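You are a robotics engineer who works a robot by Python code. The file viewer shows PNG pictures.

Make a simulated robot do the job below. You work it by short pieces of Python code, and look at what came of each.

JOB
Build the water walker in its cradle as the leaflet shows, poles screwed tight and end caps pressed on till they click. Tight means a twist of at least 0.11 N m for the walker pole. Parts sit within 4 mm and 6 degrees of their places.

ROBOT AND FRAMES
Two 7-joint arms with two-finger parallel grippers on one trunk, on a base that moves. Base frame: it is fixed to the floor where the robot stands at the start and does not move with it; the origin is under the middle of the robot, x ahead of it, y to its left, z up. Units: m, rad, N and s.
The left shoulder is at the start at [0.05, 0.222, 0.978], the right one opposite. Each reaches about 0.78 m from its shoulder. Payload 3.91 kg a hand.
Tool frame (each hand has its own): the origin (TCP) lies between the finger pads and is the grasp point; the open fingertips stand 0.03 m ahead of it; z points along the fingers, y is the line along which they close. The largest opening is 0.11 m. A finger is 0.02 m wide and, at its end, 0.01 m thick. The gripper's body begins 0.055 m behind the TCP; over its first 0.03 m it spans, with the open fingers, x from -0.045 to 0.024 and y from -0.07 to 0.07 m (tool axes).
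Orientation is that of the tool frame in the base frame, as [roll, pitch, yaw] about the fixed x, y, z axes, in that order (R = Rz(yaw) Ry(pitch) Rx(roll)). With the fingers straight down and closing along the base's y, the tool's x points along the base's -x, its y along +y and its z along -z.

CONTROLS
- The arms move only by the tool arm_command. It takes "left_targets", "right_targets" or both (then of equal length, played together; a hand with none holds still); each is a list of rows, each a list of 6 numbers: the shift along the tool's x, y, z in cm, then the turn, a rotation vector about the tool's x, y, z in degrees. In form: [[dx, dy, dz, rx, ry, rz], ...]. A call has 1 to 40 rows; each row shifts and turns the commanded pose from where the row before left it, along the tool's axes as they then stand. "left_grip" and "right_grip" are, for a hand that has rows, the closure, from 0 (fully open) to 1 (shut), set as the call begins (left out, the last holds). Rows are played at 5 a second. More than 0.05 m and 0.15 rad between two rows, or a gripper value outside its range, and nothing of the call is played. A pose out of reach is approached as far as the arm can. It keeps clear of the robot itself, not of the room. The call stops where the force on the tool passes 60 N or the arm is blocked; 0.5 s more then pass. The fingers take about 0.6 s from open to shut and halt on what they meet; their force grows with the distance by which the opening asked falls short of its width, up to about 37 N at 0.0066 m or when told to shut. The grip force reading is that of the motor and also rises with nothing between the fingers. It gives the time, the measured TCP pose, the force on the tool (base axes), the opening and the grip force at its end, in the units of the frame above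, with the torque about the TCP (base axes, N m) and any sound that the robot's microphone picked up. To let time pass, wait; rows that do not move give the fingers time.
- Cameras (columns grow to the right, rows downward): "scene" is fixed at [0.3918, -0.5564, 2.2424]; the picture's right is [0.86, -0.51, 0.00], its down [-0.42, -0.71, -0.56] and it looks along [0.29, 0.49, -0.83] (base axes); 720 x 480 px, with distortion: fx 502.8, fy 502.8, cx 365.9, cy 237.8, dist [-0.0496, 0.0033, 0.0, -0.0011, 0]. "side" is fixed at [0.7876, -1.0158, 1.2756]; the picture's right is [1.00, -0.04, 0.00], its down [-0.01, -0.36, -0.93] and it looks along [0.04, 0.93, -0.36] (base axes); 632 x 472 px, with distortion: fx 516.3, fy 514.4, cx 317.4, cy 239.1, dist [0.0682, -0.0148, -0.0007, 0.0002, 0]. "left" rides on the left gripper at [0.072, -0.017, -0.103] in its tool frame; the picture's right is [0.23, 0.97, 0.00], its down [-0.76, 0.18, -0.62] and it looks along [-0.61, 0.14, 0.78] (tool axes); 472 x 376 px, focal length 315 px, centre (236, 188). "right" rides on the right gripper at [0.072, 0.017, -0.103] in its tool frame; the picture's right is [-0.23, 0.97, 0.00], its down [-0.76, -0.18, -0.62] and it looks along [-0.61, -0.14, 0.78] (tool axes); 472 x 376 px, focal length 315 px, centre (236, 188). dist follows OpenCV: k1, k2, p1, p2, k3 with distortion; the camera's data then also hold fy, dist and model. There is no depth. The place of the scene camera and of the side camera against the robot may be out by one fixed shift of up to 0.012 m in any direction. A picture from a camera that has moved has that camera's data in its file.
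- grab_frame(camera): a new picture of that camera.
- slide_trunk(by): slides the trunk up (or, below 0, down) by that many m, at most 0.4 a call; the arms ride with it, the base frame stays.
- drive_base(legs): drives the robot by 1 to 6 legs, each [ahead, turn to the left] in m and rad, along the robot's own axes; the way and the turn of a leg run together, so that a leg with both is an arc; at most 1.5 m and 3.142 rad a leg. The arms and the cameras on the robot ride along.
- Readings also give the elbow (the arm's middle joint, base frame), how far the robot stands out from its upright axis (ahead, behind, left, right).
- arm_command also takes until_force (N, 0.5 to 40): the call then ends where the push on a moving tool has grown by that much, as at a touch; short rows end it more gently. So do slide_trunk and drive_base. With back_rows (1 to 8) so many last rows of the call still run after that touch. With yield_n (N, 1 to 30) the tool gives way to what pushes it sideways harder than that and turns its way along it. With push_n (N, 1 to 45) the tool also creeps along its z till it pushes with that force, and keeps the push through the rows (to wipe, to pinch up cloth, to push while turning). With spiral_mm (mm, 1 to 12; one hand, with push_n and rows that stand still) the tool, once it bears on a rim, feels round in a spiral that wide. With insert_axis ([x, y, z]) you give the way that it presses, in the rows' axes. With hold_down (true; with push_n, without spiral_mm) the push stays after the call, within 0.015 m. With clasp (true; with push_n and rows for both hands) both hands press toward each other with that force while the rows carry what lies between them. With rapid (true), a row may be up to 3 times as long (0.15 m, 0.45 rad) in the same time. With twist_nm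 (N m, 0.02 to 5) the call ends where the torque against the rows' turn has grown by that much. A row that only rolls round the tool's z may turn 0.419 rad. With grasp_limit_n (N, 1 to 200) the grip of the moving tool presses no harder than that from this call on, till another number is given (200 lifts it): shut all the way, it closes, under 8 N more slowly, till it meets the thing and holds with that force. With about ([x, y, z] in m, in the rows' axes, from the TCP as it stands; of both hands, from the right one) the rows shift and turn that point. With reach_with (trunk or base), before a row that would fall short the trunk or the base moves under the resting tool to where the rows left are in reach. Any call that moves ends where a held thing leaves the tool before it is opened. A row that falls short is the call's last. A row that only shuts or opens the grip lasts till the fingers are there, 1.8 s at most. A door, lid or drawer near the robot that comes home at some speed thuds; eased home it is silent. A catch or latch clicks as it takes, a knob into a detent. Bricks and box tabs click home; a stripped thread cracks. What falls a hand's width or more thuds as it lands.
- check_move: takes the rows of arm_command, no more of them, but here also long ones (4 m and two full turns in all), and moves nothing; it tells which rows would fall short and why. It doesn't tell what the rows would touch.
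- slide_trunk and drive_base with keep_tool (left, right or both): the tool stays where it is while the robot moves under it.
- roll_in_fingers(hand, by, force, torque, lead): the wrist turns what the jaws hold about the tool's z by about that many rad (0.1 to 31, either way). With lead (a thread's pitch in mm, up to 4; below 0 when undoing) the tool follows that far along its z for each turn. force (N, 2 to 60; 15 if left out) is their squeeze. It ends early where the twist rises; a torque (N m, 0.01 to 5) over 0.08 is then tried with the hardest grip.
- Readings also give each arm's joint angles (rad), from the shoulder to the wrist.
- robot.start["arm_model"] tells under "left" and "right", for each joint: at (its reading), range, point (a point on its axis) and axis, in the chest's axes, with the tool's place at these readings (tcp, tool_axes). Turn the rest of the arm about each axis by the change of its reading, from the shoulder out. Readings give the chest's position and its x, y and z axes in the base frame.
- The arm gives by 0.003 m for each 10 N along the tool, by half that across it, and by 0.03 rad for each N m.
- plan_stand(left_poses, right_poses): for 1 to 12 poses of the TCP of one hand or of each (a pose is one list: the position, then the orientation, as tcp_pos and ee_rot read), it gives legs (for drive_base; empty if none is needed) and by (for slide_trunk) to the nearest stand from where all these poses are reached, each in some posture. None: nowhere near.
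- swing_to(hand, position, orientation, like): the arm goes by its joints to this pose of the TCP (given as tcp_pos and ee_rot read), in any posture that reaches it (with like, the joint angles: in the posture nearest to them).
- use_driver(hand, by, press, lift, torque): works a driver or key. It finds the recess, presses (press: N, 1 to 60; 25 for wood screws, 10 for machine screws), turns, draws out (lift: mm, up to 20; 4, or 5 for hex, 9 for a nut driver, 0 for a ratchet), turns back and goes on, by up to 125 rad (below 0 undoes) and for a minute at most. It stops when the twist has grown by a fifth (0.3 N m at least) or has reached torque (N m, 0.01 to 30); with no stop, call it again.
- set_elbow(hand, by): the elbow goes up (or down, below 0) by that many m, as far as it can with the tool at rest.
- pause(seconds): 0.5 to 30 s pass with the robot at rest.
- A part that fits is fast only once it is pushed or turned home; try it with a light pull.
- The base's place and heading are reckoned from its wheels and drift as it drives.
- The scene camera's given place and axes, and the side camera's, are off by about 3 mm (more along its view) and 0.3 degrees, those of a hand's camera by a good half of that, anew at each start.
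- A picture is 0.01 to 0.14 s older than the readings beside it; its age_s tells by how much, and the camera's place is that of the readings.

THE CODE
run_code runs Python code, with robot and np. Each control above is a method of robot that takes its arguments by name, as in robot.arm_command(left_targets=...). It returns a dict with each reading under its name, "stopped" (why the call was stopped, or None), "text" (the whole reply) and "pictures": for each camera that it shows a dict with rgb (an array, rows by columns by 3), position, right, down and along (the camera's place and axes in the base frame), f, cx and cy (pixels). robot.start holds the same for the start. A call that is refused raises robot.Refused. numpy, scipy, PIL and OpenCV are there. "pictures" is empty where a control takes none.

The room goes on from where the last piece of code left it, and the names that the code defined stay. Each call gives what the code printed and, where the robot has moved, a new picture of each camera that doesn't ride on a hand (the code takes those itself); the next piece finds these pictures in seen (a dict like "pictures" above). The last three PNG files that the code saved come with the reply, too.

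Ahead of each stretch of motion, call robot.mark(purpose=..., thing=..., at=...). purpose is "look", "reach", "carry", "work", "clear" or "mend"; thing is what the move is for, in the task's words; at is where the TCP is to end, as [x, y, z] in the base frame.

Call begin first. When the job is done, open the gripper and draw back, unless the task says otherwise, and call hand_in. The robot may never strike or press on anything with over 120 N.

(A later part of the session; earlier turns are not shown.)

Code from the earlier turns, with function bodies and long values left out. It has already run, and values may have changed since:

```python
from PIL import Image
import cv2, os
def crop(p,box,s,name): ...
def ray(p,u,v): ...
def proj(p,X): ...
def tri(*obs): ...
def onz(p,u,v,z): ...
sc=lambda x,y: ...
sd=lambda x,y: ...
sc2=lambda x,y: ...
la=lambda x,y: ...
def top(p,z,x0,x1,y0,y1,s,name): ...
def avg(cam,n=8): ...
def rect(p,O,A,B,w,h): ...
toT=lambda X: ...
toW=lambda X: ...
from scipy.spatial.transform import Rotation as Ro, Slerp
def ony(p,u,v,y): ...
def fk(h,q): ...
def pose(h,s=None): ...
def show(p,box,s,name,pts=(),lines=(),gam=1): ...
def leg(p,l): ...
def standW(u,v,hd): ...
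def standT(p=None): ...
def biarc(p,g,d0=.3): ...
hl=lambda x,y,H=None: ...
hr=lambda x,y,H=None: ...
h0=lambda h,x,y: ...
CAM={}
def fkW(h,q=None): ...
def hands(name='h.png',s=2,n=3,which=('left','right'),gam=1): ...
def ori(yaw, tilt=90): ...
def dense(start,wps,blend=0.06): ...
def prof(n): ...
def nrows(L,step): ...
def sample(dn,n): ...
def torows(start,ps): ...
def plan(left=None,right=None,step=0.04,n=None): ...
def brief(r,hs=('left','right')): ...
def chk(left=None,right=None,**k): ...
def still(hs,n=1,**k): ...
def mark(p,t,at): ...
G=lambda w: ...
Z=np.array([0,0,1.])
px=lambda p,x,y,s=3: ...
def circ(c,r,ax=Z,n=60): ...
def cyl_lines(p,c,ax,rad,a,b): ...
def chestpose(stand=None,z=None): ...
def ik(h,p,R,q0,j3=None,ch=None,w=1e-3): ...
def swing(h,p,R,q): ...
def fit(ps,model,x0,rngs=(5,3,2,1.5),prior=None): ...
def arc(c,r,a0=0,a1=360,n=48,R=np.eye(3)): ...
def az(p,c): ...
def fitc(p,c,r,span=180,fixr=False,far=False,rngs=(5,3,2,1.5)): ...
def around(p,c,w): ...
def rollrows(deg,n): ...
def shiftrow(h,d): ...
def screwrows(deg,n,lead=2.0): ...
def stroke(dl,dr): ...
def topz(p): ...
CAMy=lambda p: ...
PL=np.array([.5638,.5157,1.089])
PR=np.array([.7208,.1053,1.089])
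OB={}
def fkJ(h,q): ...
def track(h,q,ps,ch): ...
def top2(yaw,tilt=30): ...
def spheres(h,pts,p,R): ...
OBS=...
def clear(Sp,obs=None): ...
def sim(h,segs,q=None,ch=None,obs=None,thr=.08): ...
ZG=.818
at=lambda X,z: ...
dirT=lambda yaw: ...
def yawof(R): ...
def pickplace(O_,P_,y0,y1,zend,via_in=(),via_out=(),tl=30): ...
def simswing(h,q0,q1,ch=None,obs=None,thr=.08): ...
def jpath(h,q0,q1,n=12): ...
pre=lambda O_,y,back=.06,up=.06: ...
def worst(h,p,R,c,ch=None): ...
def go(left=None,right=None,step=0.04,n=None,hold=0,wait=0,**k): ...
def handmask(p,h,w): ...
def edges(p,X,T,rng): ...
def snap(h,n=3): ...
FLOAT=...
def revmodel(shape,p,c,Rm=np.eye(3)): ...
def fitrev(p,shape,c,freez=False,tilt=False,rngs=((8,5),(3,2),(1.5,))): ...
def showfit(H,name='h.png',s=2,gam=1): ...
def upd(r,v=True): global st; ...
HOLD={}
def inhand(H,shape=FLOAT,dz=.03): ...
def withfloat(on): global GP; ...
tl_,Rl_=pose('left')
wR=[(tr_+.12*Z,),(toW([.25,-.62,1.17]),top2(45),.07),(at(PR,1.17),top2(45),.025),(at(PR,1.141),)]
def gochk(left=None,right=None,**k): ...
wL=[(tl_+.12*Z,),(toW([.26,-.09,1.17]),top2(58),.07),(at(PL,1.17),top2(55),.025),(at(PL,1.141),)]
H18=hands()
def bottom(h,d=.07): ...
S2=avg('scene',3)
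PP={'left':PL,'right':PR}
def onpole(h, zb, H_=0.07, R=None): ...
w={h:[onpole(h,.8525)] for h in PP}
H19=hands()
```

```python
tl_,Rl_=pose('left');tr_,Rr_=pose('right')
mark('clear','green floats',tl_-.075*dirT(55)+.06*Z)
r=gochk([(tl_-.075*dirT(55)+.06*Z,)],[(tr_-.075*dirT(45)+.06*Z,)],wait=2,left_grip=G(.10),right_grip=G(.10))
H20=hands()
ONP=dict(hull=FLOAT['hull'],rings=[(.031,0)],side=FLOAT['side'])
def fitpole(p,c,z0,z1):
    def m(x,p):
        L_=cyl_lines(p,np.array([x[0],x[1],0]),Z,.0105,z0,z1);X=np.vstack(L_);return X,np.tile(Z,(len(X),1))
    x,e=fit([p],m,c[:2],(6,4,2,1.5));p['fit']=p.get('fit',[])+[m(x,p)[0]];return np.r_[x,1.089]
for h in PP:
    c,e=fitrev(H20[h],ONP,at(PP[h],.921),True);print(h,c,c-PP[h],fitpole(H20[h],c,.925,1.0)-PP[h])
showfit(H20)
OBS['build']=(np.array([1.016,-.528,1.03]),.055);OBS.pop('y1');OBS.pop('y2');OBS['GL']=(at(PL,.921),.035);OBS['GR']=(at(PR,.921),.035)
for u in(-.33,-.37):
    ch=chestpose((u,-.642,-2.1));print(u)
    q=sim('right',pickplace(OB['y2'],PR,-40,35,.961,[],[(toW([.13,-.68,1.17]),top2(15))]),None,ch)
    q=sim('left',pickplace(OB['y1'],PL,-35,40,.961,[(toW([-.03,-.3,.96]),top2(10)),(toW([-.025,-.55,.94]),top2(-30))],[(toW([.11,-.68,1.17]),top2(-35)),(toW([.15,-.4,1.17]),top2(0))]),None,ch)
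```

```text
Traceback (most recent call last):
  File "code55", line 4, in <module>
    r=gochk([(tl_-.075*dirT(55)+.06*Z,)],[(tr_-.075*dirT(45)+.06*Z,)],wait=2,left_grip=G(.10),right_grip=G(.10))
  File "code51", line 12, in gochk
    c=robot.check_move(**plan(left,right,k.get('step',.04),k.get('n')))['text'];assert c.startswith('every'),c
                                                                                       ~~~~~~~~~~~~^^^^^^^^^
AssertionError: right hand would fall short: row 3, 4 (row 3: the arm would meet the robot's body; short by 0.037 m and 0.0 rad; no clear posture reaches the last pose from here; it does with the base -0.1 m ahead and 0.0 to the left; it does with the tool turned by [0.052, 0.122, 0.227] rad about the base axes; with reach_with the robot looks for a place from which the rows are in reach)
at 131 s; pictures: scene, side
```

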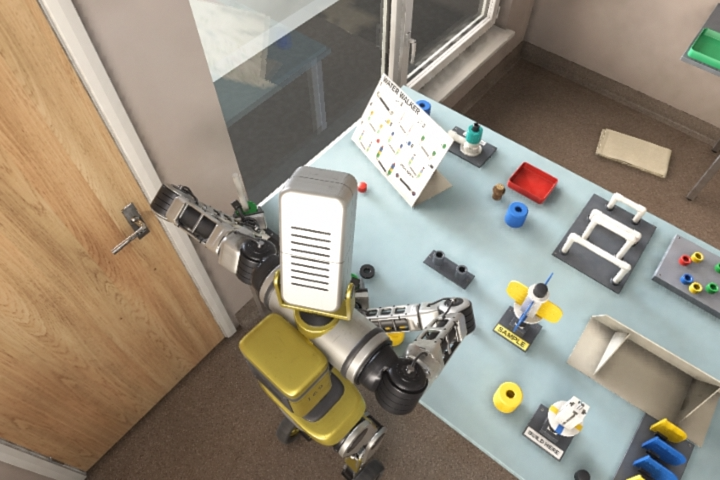

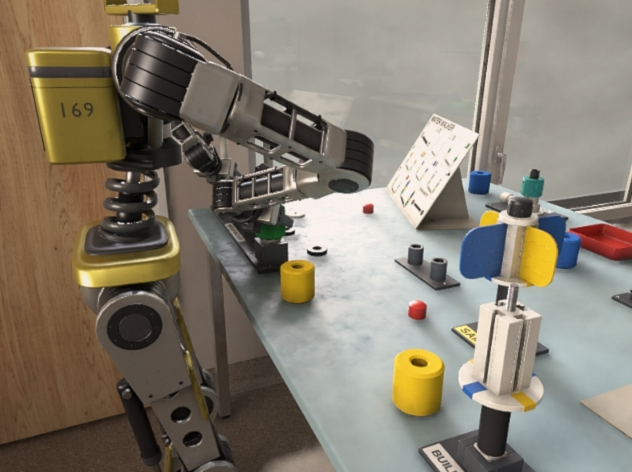

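```python
r=gochk([(tl_-.075*dirT(55)+.06*Z,)],[(tr_-.075*dirT(58)+.06*Z,top2(66))],wait=2,left_grip=G(.10),right_grip=G(.10))
H20=hands()
ONP=dict(hull=FLOAT['hull'],rings=[(.031,0)],side=FLOAT['side'])
def fitpole(p,c,z0,z1):
    def m(x,p):
        L_=cyl_lines(p,np.array([x[0],x[1],0]),Z,.0105,z0,z1);X=np.vstack(L_);return X,np.tile(Z,(len(X),1))
    x,e=fit([p],m,c[:2],(6,4,2,1.5));p['fit']=p.get('fit',[])+[m(x,p)[0]];return np.r_[x,1.089]
for h in PP:
    c,e=fitrev(H20[h],ONP,at(PP[h],.921),True);print(h,c,c-PP[h],fitpole(H20[h],c,.925,.97)-PP[h])
showfit(H20)
OBS['build']=(np.array([1.016,-.528,1.03]),.055);OBS.pop('y1');OBS.pop('y2');OBS['GL']=(at(PL,.921),.035);OBS['GR']=(at(PR,.921),.035)
for u in(-.33,-.37):
    ch=chestpose((u,-.642,-2.1));print(u)
    q=sim('right',pickplace(OB['y2'],PR,-40,35,.961,[(toW([.03,-.75,.96]),top2(25))],[(toW([.13,-.68,1.17]),top2(15))]),None,ch)
    q=sim('left',pickplace(OB['y1'],PL,-35,40,.961,[(toW([-.03,-.3,.96]),top2(10)),(toW([-.025,-.55,.94]),top2(-30))],[(toW([.11,-.68,1.17]),top2(-35)),(toW([.15,-.4,1.17]),top2(0))]),None,ch)
```

```text
t 133.9 stopped: None chest z 1.2285
  >> left joints allow a turn about the tool's z of: [2.443, -4.538]
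  >> right joints allow a turn about the tool's z of: [4.014, -2.094]
  left [0.5456 0.4448 0.9517] T [ 0.0602 -0.1285  0.9517] z [ 0.2287  0.8346 -0.5011] F [-0.7, 0.3, 0.2]  M [0.01, 0.0, -0.01] w 0.1001 0.0 
    q [1.079, 1.927, -2.143, 2.381, -0.3, -1.312, -0.813] elbT [-0.1853 -0.1373  1.2592]
  right [0.7037 0.0296 0.9521] T [ 0.0668 -0.5728  0.9521] z [ 0.0632  0.8668 -0.4946] F [-0.5, 0.0, -0.6]  M [-0.04, -0.01, -0.03] w 0.1004 0.0 
    q [1.412, 0.225, -2.299, 2.332, -0.307, -1.004, -1.405] elbT [ 0.1547 -0.9312  1.1695]
left [0.5658 0.5174 0.9197] [ 0.002   0.0017 -0.1693] [0.0015 0.001  0.    ]
right [0.7204 0.1053 0.9207] [-0.0004 -0.     -0.1683] [-0.0008 -0.0012  0.    ]
-0.33
r pre n 22 err 0.000 dq 0.04 q [ 1.31  0.93 -2.19  1.87  0.07 -1.41 -0.84] elb [-0.12 -1.1   1.17] {}
r grasp n 4 err 0.000 dq 0.08 q [ 1.2   0.81 -2.18  1.47  0.05 -1.16 -0.77] elb [-0.1  -1.08  1.14] {'rotor.hand': 0.066, 'build.hand': 0.025}
r carry n 24 err 0.000 dq 0.06 q [ 1.84  0.09 -1.75  1.9   0.69 -1.07 -1.59] elb [-0.   -0.88  1.31] {'PR.hand': 0.044, 'rotor.hand': 0.063, 'build.hand': 0.025}
r down n 8 err 0.000 dq 0.04 q [ 1.43  0.01 -2.03  1.73  0.15 -1.02 -1.37] elb [ 0.01 -0.86  1.18] {'PR.hand': 0.024, 'GR.hand': 0.029}
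r back n 4 err 0.000 dq 0.08 q [ 1.48  0.14 -2.05  2.13  0.11 -1.28 -1.32] elb [ 0.01 -0.9   1.19] {'PR.hand': 0.027, 'GR.hand': 0.029}
l pre n 23 err 0.026 dq 0.09 q [ 0.41  0.57 -1.27  2.   -0.29 -0.84 -2.1 ] elb [-0.16 -0.28  0.99] {'PR.hand': 0.044, 'GR.hand': 0.02}
l grasp n 4 err 0.000 dq 0.08 q [ 0.45  0.38 -1.26  1.61 -0.34 -0.64 -2.06] elb [-0.14 -0.33  0.98] {'PR.hand': 0.056, 'GR.arm': 0.07, 'GR.hand': 0.032}
l carry n 30 err 0.000 dq 0.08 q [ 0.56  1.95 -0.76  2.    0.69 -0.85 -1.65] elb [-0.3  -0.14  1.32] {'PL.hand': 0.041, 'PR.hand': 0.054, 'GR.arm': 0.069, 'GR.hand': 0.033}
l down n 8 err 0.000 dq 0.06 q [ 0.47  1.61 -1.11  1.82  0.04 -0.83 -1.16] elb [-0.25 -0.12  1.23] {'PL.hand': 0.024, 'GL.hand': 0.029}
l back n 4 err 0.000 dq 0.08 q [ 0.44  1.82 -1.2   2.22 -0.04 -1.04 -0.99] elb [-0.28 -0.13  1.28] {'PL.hand': 0.027, 'GL.hand': 0.029}
-0.37
r pre n 23 err 0.000 dq 0.04 q [ 1.33  0.86 -2.17  1.73  0.14 -1.33 -0.87] elb [-0.14 -1.09  1.17] {}
r grasp n 4 err 0.000 dq 0.09 q [ 1.21  0.72 -2.16  1.3   0.12 -1.07 -0.81] elb [-0.12 -1.06  1.13] {'rotor.hand': 0.066, 'build.hand': 0.025}
r carry n 24 err 0.000 dq 0.06 q [ 1.86  0.09 -1.8   1.77  0.72 -0.94 -1.65] elb [-0.04 -0.88  1.31] {'PR.hand': 0.044, 'rotor.hand': 0.063, 'build.hand': 0.025}
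r down n 8 err 0.000 dq 0.05 q [ 1.43  0.01 -2.01  1.6   0.18 -0.89 -1.42] elb [-0.03 -0.86  1.18] {'PR.hand': 0.024, 'GR.hand': 0.029}
r back n 4 err 0.000 dq 0.09 q [ 1.49  0.18 -2.02  2.03  0.13 -1.14 -1.37] elb [-0.04 -0.91  1.2 ] {'PR.hand': 0.027, 'GR.hand': 0.029}
l pre n 23 err 0.006 dq 0.07 q [ 0.81  0.58 -1.63  1.89 -0.26 -0.84 -1.76] elb [-0.12 -0.28  1.05] {'PR.hand': 0.044, 'GR.hand': 0.02}
l grasp n 4 err 0.000 dq 0.08 q [ 0.77  0.37 -1.6   1.48 -0.33 -0.64 -1.68] elb [-0.11 -0.34  1.02] {'PR.hand': 0.056, 'GR.arm': 0.066, 'GR.hand': 0.032}
l carry n 30 err 0.000 dq 0.06 q [ 1.39  1.66 -1.36  1.87  0.66 -1.06 -1.95] elb [-0.31 -0.12  1.23] {'PL.hand': 0.041, 'PR.hand': 0.054, 'GR.arm': 0.066, 'GR.hand': 0.033}
l down n 8 err 0.000 dq 0.05 q [ 1.12  1.5  -1.68  1.7   0.12 -0.82 -1.28] elb [-0.27 -0.13  1.21] {'PL.hand': 0.024, 'GL.hand': 0.029}
l back n 4 err 0.000 dq 0.08 q [ 1.11  1.69 -1.69  2.11  0.07 -1.05 -1.24] elb [-0.32 -0.12  1.23] {'PL.hand': 0.027, 'GL.hand': 0.029}
at 134 s; pictures: scene, side, h.png
```

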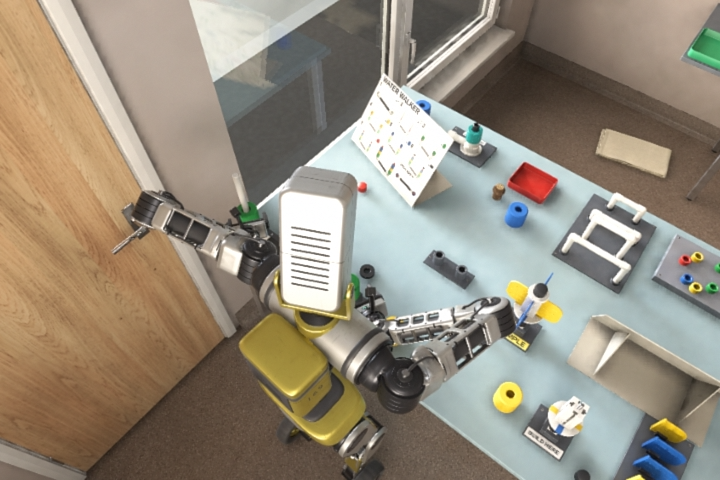

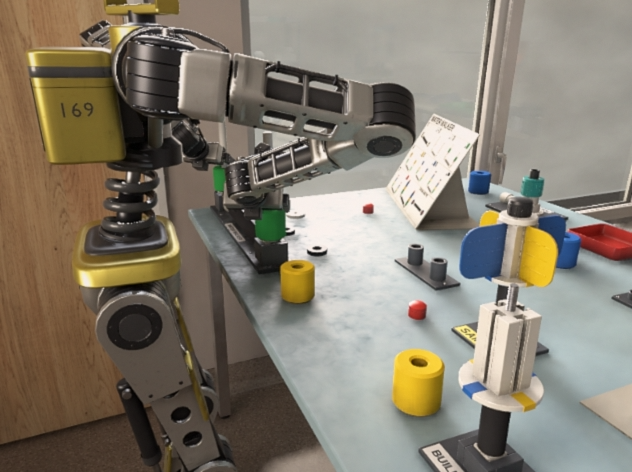

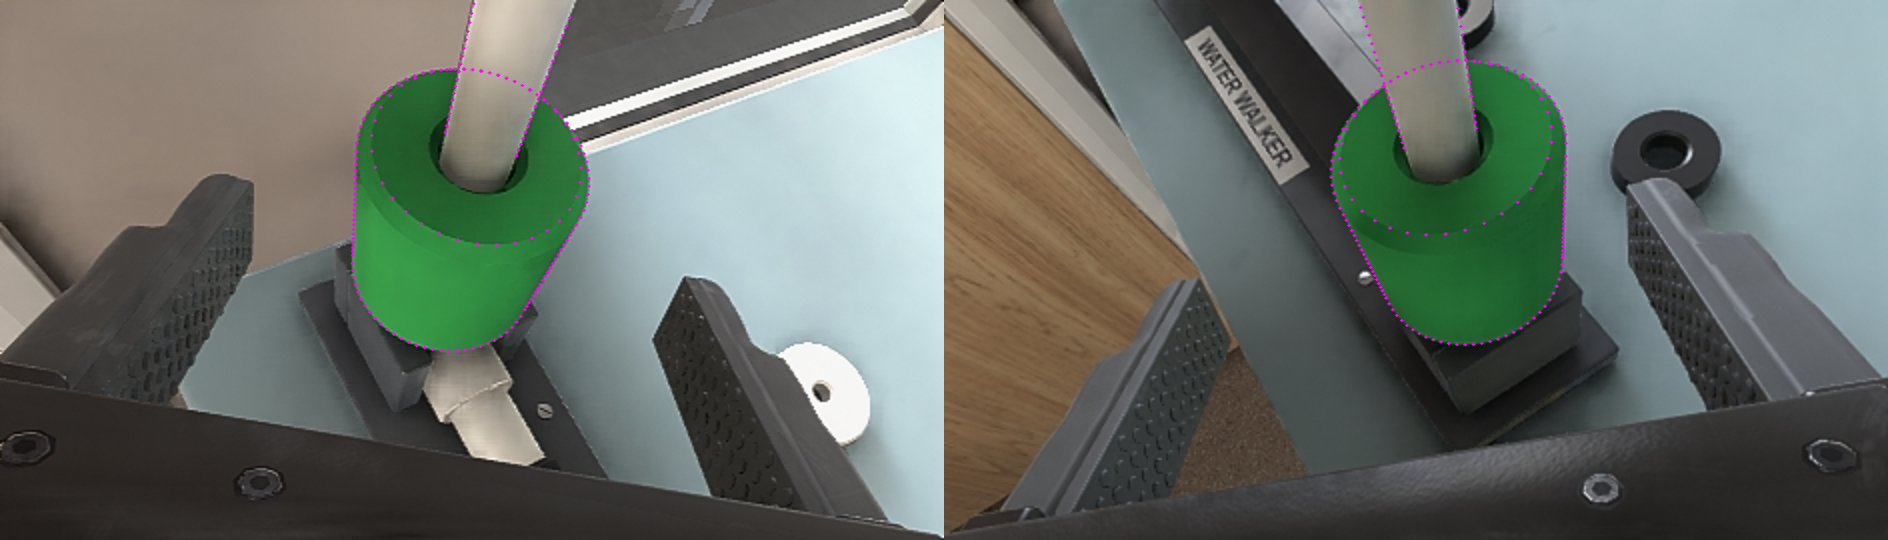

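```python
PL=np.array([.5645,.5163,1.089]);PP['left']=PL
mark('reach','yellow floats',at(OB['y1'],ZG))
r=upd(robot.drive_base(legs=[[-.22,0.]]),False);brief(r);print(standT())
H21=hands()
for hc in H21:
  for h in PP:
    u,v=proj(H21[hc],at(PP[h],.89))[0]
    if 10<u<460 and 5<v<230:
        c,e=fitrev(H21[hc],ONP,at(PP[h],.9205));print(hc,h,c,c-PP[h])
showfit(H21)
```

```text
t 135.4 stopped: None chest z 1.2282
  left [0.3349 0.3782 0.9516] T [-0.1605 -0.1191  0.9516] z [ 0.2264  0.8361 -0.4997] F [-0.1, 0.0, -0.2]  M [-0.03, -0.05, 0.0] w 0.1001 0.0 
    q [1.077, 1.927, -2.143, 2.379, -0.302, -1.311, -0.812] elbT [-0.4038 -0.1293  1.2597]
  right [ 0.4962 -0.0357  0.9515] T [-0.1505 -0.5632  0.9515] z [ 0.0616  0.8669 -0.4946] F [-1.5, -0.2, 0.4]  M [0.03, -0.02, -0.06] w 0.1004 0.1 
    q [1.414, 0.225, -2.297, 2.334, -0.304, -1.004, -1.403] elbT [-0.0583 -0.9224  1.17  ]
[-0.3859 -0.635  -2.0091]
left left [0.5658 0.5181 0.9205] [ 0.0013  0.0018 -0.1685]
at 135 s; pictures: scene, side, h.png
```

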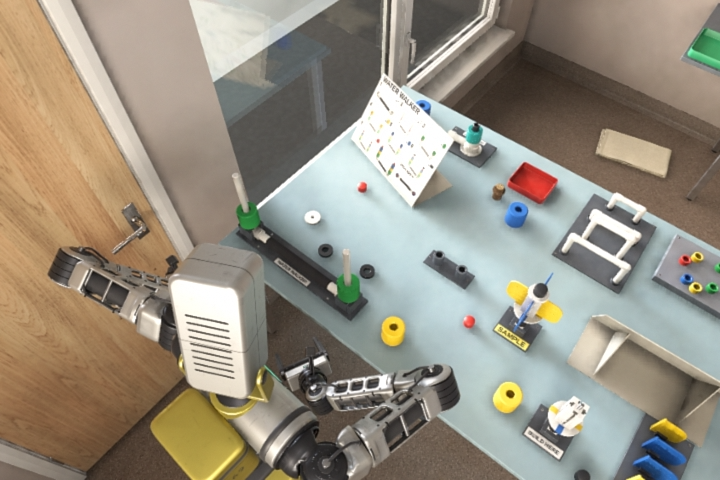

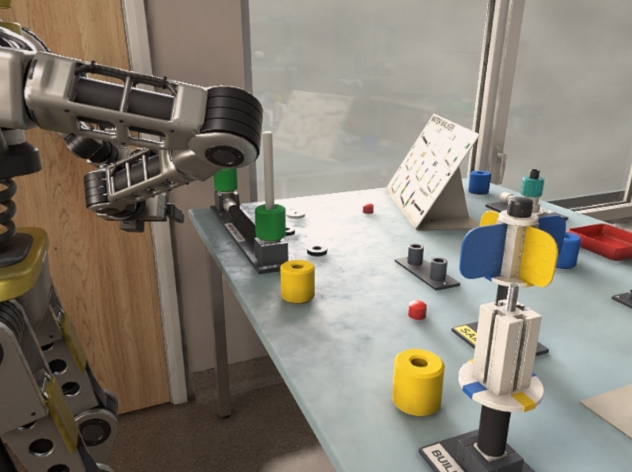

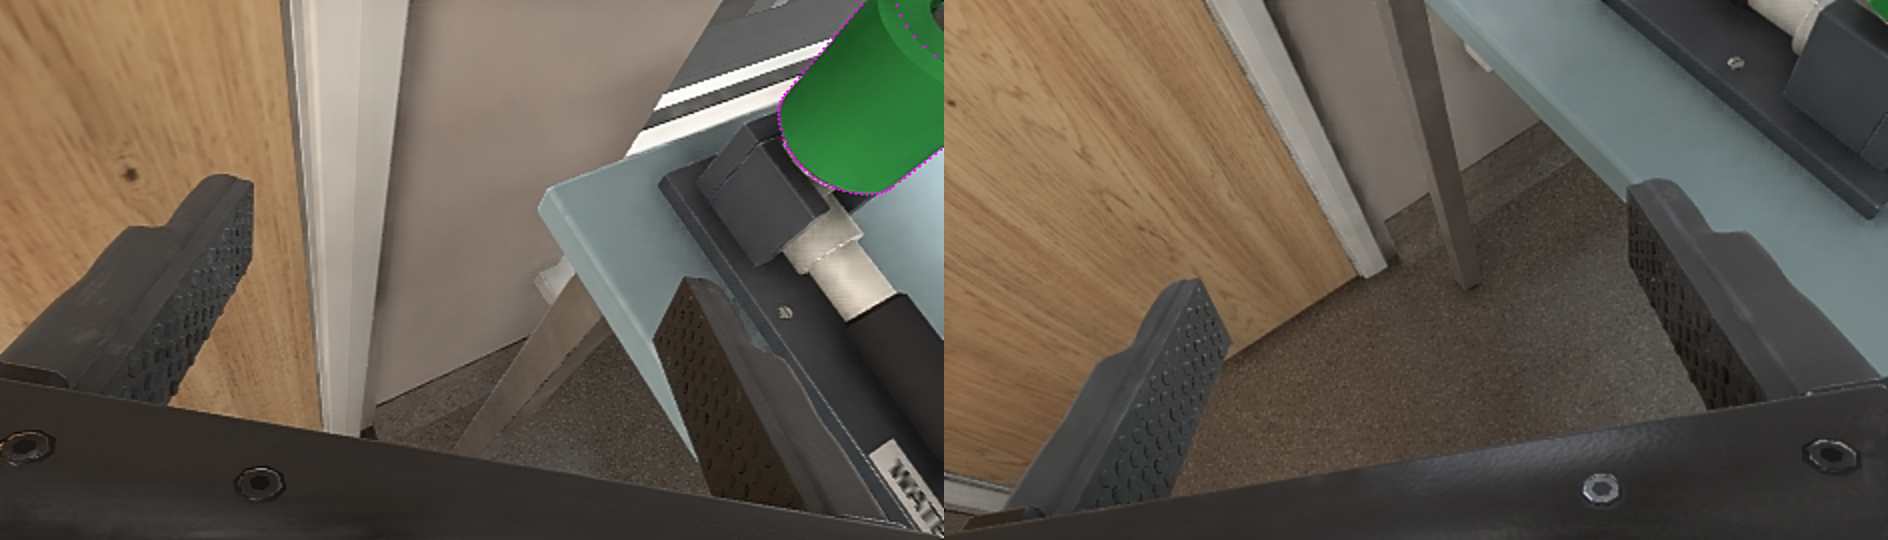

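```python
wL=[(toW([-.035,-.3,.93]),top2(10)),(toW([-.035,-.55,.92]),top2(-30)),(pre(OB['y1'],-35,.07,.07),top2(-35))]
wR=[(toW([.0,-.78,.95]),top2(20)),(pre(OB['y2'],-40,.07,.07),top2(-40))]
sim('left',[('p',wL)]);sim('right',[('p',wR)],obs=dict(OBS,y1=(OB['y1'],.035)))
r=gochk(wL,wR);H22=hands()
def seg(p,col):
    hsv=cv2.cvtColor(p['rgb'],cv2.COLOR_RGB2HSV).astype(int);hh=hsv[...,0]
    m={'y':(hh>17)&(hh<35),'g':(hh>50)&(hh<80),'b':(hh>100)&(hh<120),'r':(hh<7)|(hh>172)}[col]&(hsv[...,1]>130)&(hsv[...,2]>50)
    return (m&(p.get('mask',0)==0)).astype(np.uint8)
def findfloat(p,col,c):
    n,lab,stt,cen=cv2.connectedComponentsWithStats(cv2.morphologyEx(seg(p,col),cv2.MORPH_CLOSE,np.ones((5,5),np.uint8)))
    u=proj(p,c-.035*Z)[0];k=min([i for i in range(1,n) if stt[i,4]>200],key=lambda i:np.linalg.norm(cen[i]-u))
    hull=cv2.convexHull(np.argwhere(lab==k)[:,::-1].astype(np.int32));m=cv2.moments(hull)
    c0=onz(p,m['m10']/m['m00'],m['m01']/m['m00'],c[2]-.032);return fitrev(p,FLOAT,at(c0,c[2]),True,rngs=((12,8),(5,3),(2,1.5)))[0]
for h,n in(('left','y1'),('right','y2')):
    c=findfloat(H22[h],'y',OB[n]);print(n,c,c-OB[n]);OB[n]=c
showfit(H22)
```

```text
l p n 23 err 0.000 dq 0.06 q [ 1.16  0.51 -2.    1.89 -0.25 -0.89 -1.41] elb [-0.09 -0.29  1.11] {'PR.hand': 0.049, 'GR.hand': 0.025}
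r p n 23 err 0.000 dq 0.04 q [ 1.37  0.85 -2.17  1.71  0.17 -1.32 -0.89] elb [-0.15 -1.08  1.18] {}
t 140.4 stopped: None chest z 1.2283
  >> left joints allow a turn about the tool's z of: [2.269, -4.363]
  >> right joints allow a turn about the tool's z of: [5.411, -2.269]
  left [ 0.7168 -0.0435  0.8847] T [ 0.0542 -0.6459  0.8847] z [ 0.8364 -0.2239 -0.5003] F [0.0, 0.3, 1.4]  M [-0.01, 0.01, -0.02] w 0.1001 0.0 
    q [1.157, 0.513, -1.998, 1.887, -0.255, -0.895, -1.403] elbT [-0.082  -0.2926  1.1133]
  right [ 0.895  -0.3735  0.8884] T [ 0.1087 -1.017   0.8884] z [ 0.8123 -0.2931 -0.5042] F [-0.5, 0.2, -0.3]  M [0.01, 0.0, 0.02] w 0.1004 0.1 
    q [1.203, 0.913, -1.934, 1.724, 0.098, -1.332, -1.023] elbT [-0.1732 -1.0902  1.1512]
y1 [ 0.7886 -0.0595  0.8474] [ 0.0051  0.0015 -0.0006]
y2 [ 0.9634 -0.3961  0.8484] [0.0036 0.0008 0.0004]
at 140 s; pictures: scene, side, h.png
```

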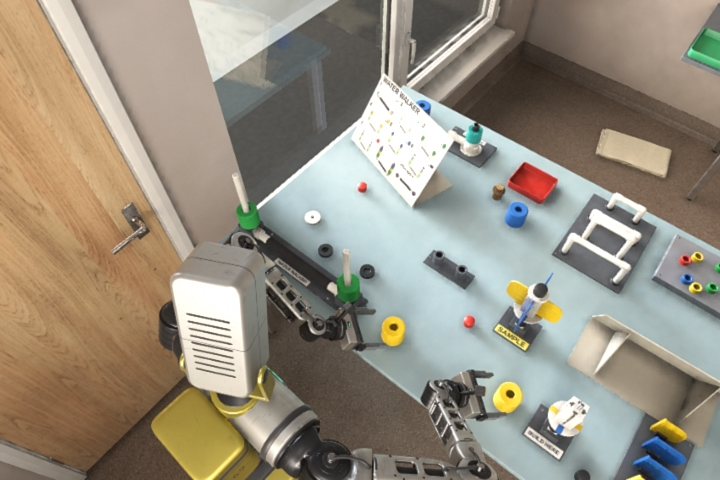

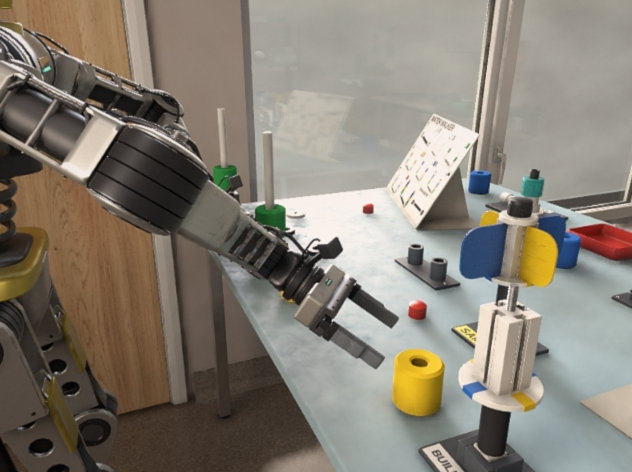

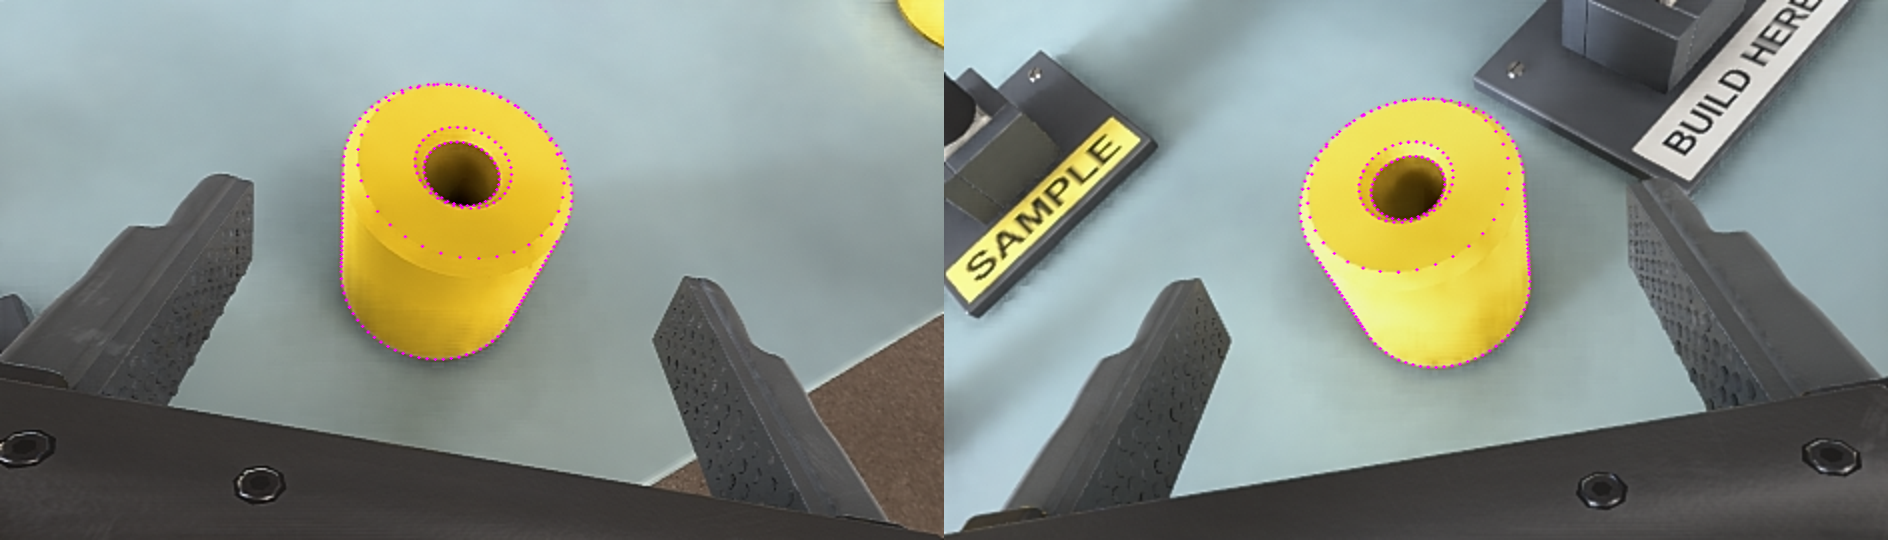

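```python
r=gochk([(at(OB['y1'],ZG),top2(-35))],[(at(OB['y2'],ZG),top2(-40))],step=.03)
H23=hands();cs={}
for h,n in(('left','y1'),('right','y2')):
    c,e=fitrev(H23[h],FLOAT,OB[n],True,rngs=((12,8),(5,3),(2,)));cs[h]=c;print(n,c-OB[n],c-pose(h)[0],e);assert np.linalg.norm((c-pose(h)[0])[:2])<.005
r=go([(at(cs['left'],ZG),top2(-35))],[(at(cs['right'],ZG),top2(-40))],n=1,hold=5,left_grip=1.,right_grip=1.)
H23=hands();inhand(H23)
def viewfrom(h,t,R):
    M=R@CAM[h]['M'];return dict(position=t+R@CAM[h]['c'],right=M[:,0],down=M[:,1],along=M[:,2],f=314.8,cx=235.5,cy=187.5)
for u,v,z,y in((.08,-.85,1.05,20),(.08,-.85,1.05,35),(.06,-.8,1.08,35),(.06,-.8,1.12,40),(.06,-.75,1.1,35)):
    print(u,v,z,y,proj(viewfrom('right',toW([u,v,z]),top2(y)),[at(PR,.855),at(PR,.921),at(PR,1.0)]).round().tolist())
```

```text
t 141.9 stopped: None chest z 1.2282
  >> left joints allow a turn about the tool's z of: [2.269, -3.665]
  >> right joints allow a turn about the tool's z of: [6.283, -2.269]
  left [ 0.7899 -0.0572  0.8204] T [ 0.1182 -0.6838  0.8204] z [ 0.8366 -0.2225 -0.5005] F [0.7, -0.1, -1.0]  M [-0.01, 0.02, 0.03] w 0.1001 0.0 
    q [1.045, 0.291, -1.95, 1.396, -0.328, -0.658, -1.311] elbT [-0.0777 -0.3564  1.0746]
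  right [ 0.9639 -0.397   0.8186] T [ 0.1654 -1.0627  0.8186] z [ 0.8139 -0.3022 -0.4962] F [-0.1, -0.3, -0.8]  M [-0.01, 0.0, 0.05] w 0.1004 0.1 
    q [1.1, 0.723, -1.951, 1.199, 0.084, -1.016, -0.951] elbT [-0.1443 -1.0504  1.1142]
y1 [0.001  0.0002 0.0005] [-0.0003 -0.0021  0.0274] 0.15821118400787654
y2 [-0.0002  0.0004 -0.001 ] [-0.0006  0.0013  0.0288] 0.23420251539403028
t 143.4 stopped: None chest z 1.2282
  >> left joints allow a turn about the tool's z of: [2.269, -3.665]
  >> right joints allow a turn about the tool's z of: [6.283, -2.269]
  left [ 0.788  -0.0597  0.8182] T [ 0.1155 -0.6855  0.8182] z [ 0.8368 -0.226  -0.4987] F [-0.2, 0.6, 0.1] [-0.03, 0.19, -0.05] M [0.0, 0.02, 0.0] w 0.0689 14.2 
    q [1.037, 0.283, -1.951, 1.388, -0.34, -0.658, -1.312] elbT [-0.0817 -0.36    1.0747]
  right [ 0.9633 -0.3955  0.8176] T [ 0.1654 -1.061   0.8176] z [ 0.814  -0.2934 -0.5013] F [0.0, -0.5, 0.6] [0.07, 0.1, -0.08] M [0.0, 0.01, 0.03] w 0.0689 13.9 
    q [1.1, 0.723, -1.951, 1.199, 0.084, -1.007, -0.955] elbT [-0.1443 -1.0504  1.1142]
left top-tcp [ 0.0004 -0.0001  0.0305] axis [0.0044 0.0048 1.    ] 0.14
right top-tcp [0.0001 0.0005 0.0302] axis [ 0.0028 -0.0021  1.    ] 0.13
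0.08 -0.85 1.05 20 [[15.0, 175.0], [-36.0, 152.0], [-127.0, 110.0]]
0.08 -0.85 1.05 35 [[54.0, 118.0], [13.0, 86.0], [-60.0, 31.0]]
0.06 -0.8 1.08 35 [[102.0, 129.0], [70.0, 101.0], [15.0, 52.0]]
0.06 -0.8 1.12 40 [[129.0, 130.0], [104.0, 105.0], [63.0, 63.0]]
0.06 -0.75 1.1 35 [[136.0, 148.0], [110.0, 122.0], [65.0, 79.0]]
at 143 s; pictures: scene, side, h.png
```

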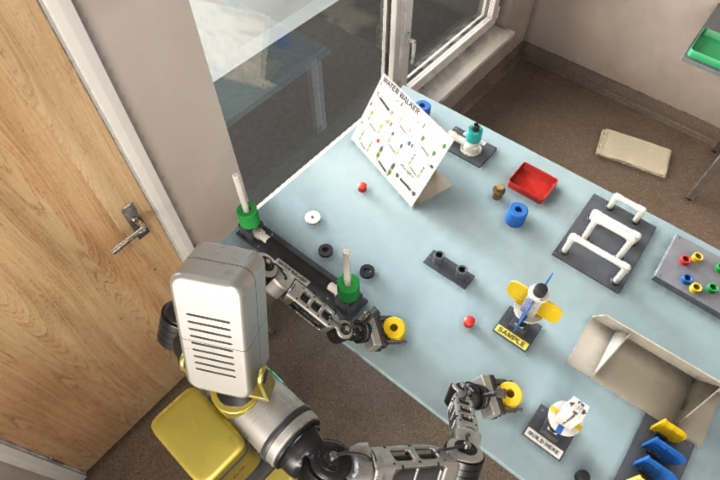

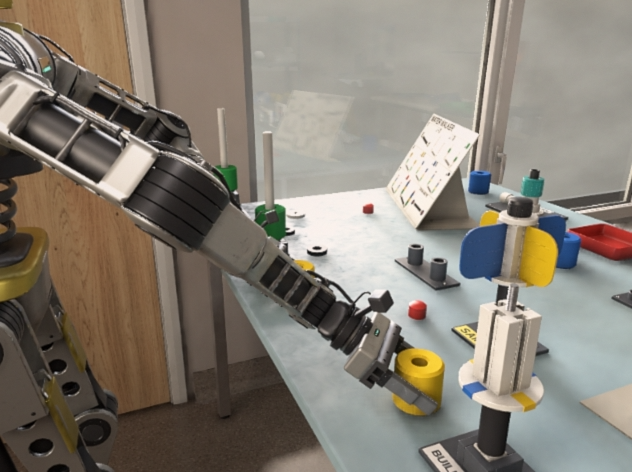

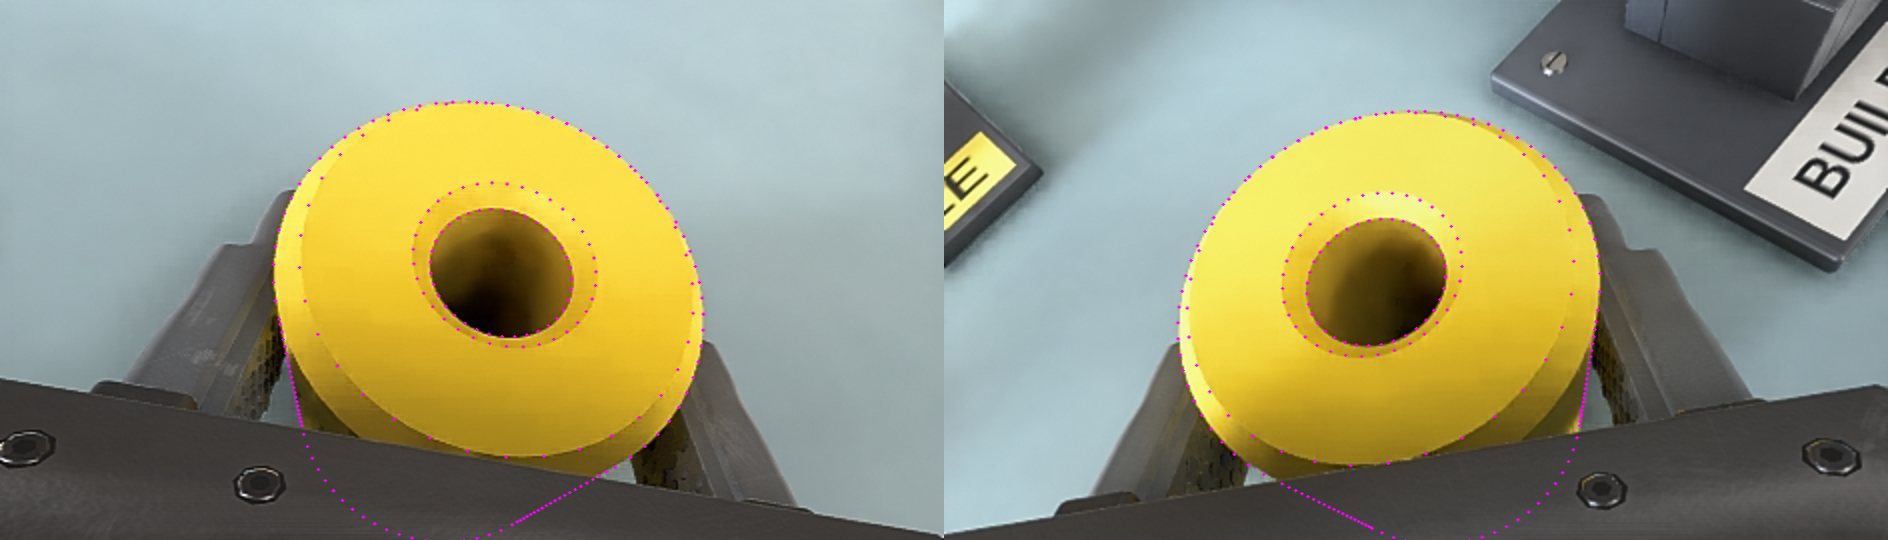

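```python
tl_,Rl_=pose('left');tr_,Rr_=pose('right')
wL=[(at(tl_,1.18),top2(-30),.05),(toW([.09,-.5,1.18]),top2(0)),(toW([.065,-.33,1.17]),top2(35))]
wR=[(tr_+.07*Z,),(toW([.065,-.78,1.12]),top2(38))]
withfloat(True);sim('left',[('c',wL)]);sim('right',[('c',wR)]);withfloat(False)
mark('carry','yellow floats',at(PL,.961))
r=gochk(wL,wR);H24=hands()
for h in PP:
    c,e=fitrev(H24[h],ONP,at(PP[h],.9205));print(h,c-PP[h],fitpole(H24[h],c,.93,1.08)-PP[h])
showfit(H24)
```

```text
l c n 25 err 0.000 dq 0.06 q [ 2.01  1.13 -1.9   2.35  0.73 -1.75 -1.37] elb [-0.19 -0.16  1.28] {'PR.arm': 0.077, 'PR.hand': 0.031, 'GR.arm': 0.061, 'GR.hand': 0.032}
r c n 19 err 0.000 dq 0.07 q [ 1.98  1.09 -2.08  2.28  0.75 -0.5  -2.11] elb [-0.21 -1.12  1.28] {'rotor.hand': 0.062, 'build.hand': 0.021}
t 148.7 stopped: None chest z 1.2282
  >> left joints allow a turn about the tool's z of: [1.92, -4.712]
  >> right joints allow a turn about the tool's z of: [6.283, -1.571]
  left [0.6191 0.2576 1.169 ] T [ 0.0653 -0.3296  1.169 ] z [ 0.4947  0.7092 -0.5023] F [-0.3, -0.1, -0.6]  M [0.01, 0.02, 0.01] w 0.0689 18.1 
    q [1.993, 1.127, -1.887, 2.351, 0.728, -1.759, -1.379] elbT [-0.1862 -0.1623  1.2806]
  right [ 0.7733 -0.1634  1.1203] T [ 0.0662 -0.778   1.1203] z [ 0.4649  0.7341 -0.495 ] F [-0.4, 0.1, 0.1]  M [-0.01, -0.01, -0.01] w 0.0689 18.0 
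    q [1.969, 1.089, -2.075, 2.281, 0.721, -0.508, -2.087] elbT [-0.2082 -1.122   1.2767]
left [ 0.0037  0.0012 -0.1685] [ 0.0038 -0.0043  0.    ]
right [ 0.0054  0.0027 -0.1685] [0.0046 0.0067 0.    ]
at 149 s; pictures: scene, side, h.png
```

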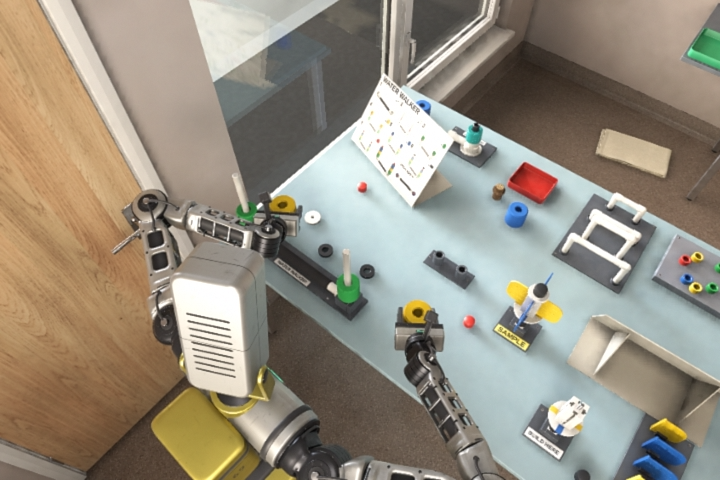

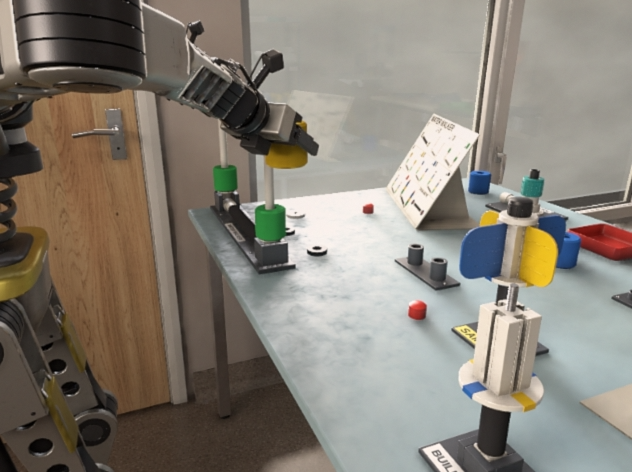

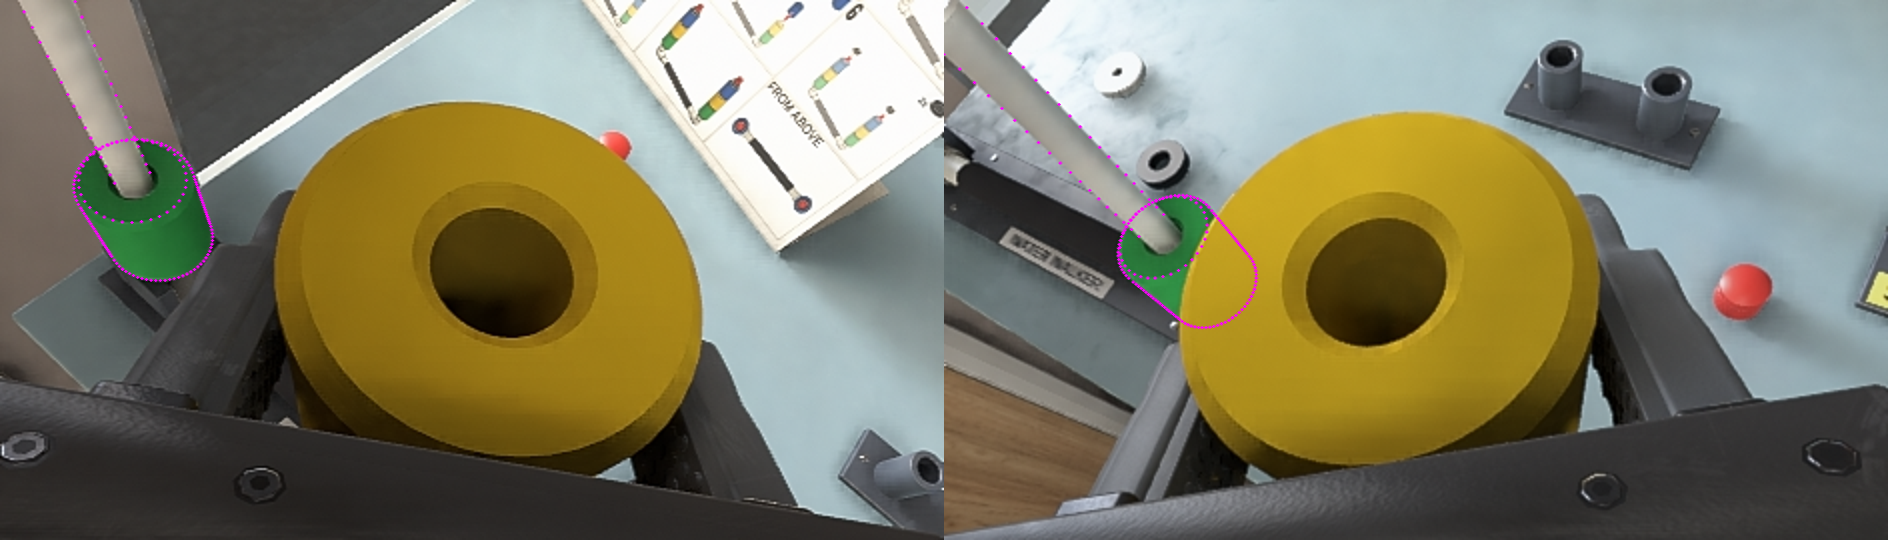

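```python
Image.fromarray(show(H24['left'],(285,0,472,130),6,None,gam=1.6)).rotate(50,expand=True).save('a.png')
PL0,PR0=PL.copy(),PR.copy()
PP={'left':PL+[.003,.001,0],'right':PR+[.005,.0015,0]}
w={'left':[onpole('left',1.128,R=top2(40))+(.02,),onpole('left',1.101,R=top2(40))],
   'right':[(toW([.09,-.64,1.17]),),onpole('right',1.128,R=top2(38))+(.02,),onpole('right',1.101,R=top2(38))]}
r=gochk(**w);H25=hands();inhand(H25);print(bottom('left')-PP['left'],bottom('right')-PP['right'])
D2=avg('side',3);show(D2,(190,70,310,170),8,'b.png');
```

```text
t 151.4 stopped: None chest z 1.2278
  >> left joints allow a turn about the tool's z of: [1.047, -4.887]
  >> right joints allow a turn about the tool's z of: [4.363, -2.793]
  left [0.5675 0.5171 1.141 ] T [ 0.1056 -0.0681  1.141 ] z [ 0.4316  0.7534 -0.4961] F [-0.8, -0.3, -1.1]  M [0.02, 0.04, -0.02] w 0.0689 17.9 
    q [1.883, 1.583, -1.854, 1.813, 0.627, -1.072, -1.936] elbT [-0.3037 -0.1191  1.2256]
  right [0.7271 0.104  1.1393] T [ 0.1142 -0.5109  1.1393] z [ 0.46    0.735  -0.4982] F [-0.2, -0.5, 0.0]  M [-0.02, -0.03, -0.02] w 0.0689 18.1 
    q [1.843, 0.127, -1.833, 1.719, 0.726, -0.805, -1.721] elbT [-0.0599 -0.8912  1.3037]
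left top-tcp [0.0004 0.0004 0.0302] axis [-0.003  -0.0051  1.    ] 0.21
right top-tcp [-0.0003  0.0002  0.0301] axis [0.0119 0.0038 0.9999] 0.19
[0.0007 0.0005 0.0122] [ 0.0001 -0.0029  0.0104]
at 151 s; pictures: scene, side, a.png, h.png, b.png
```

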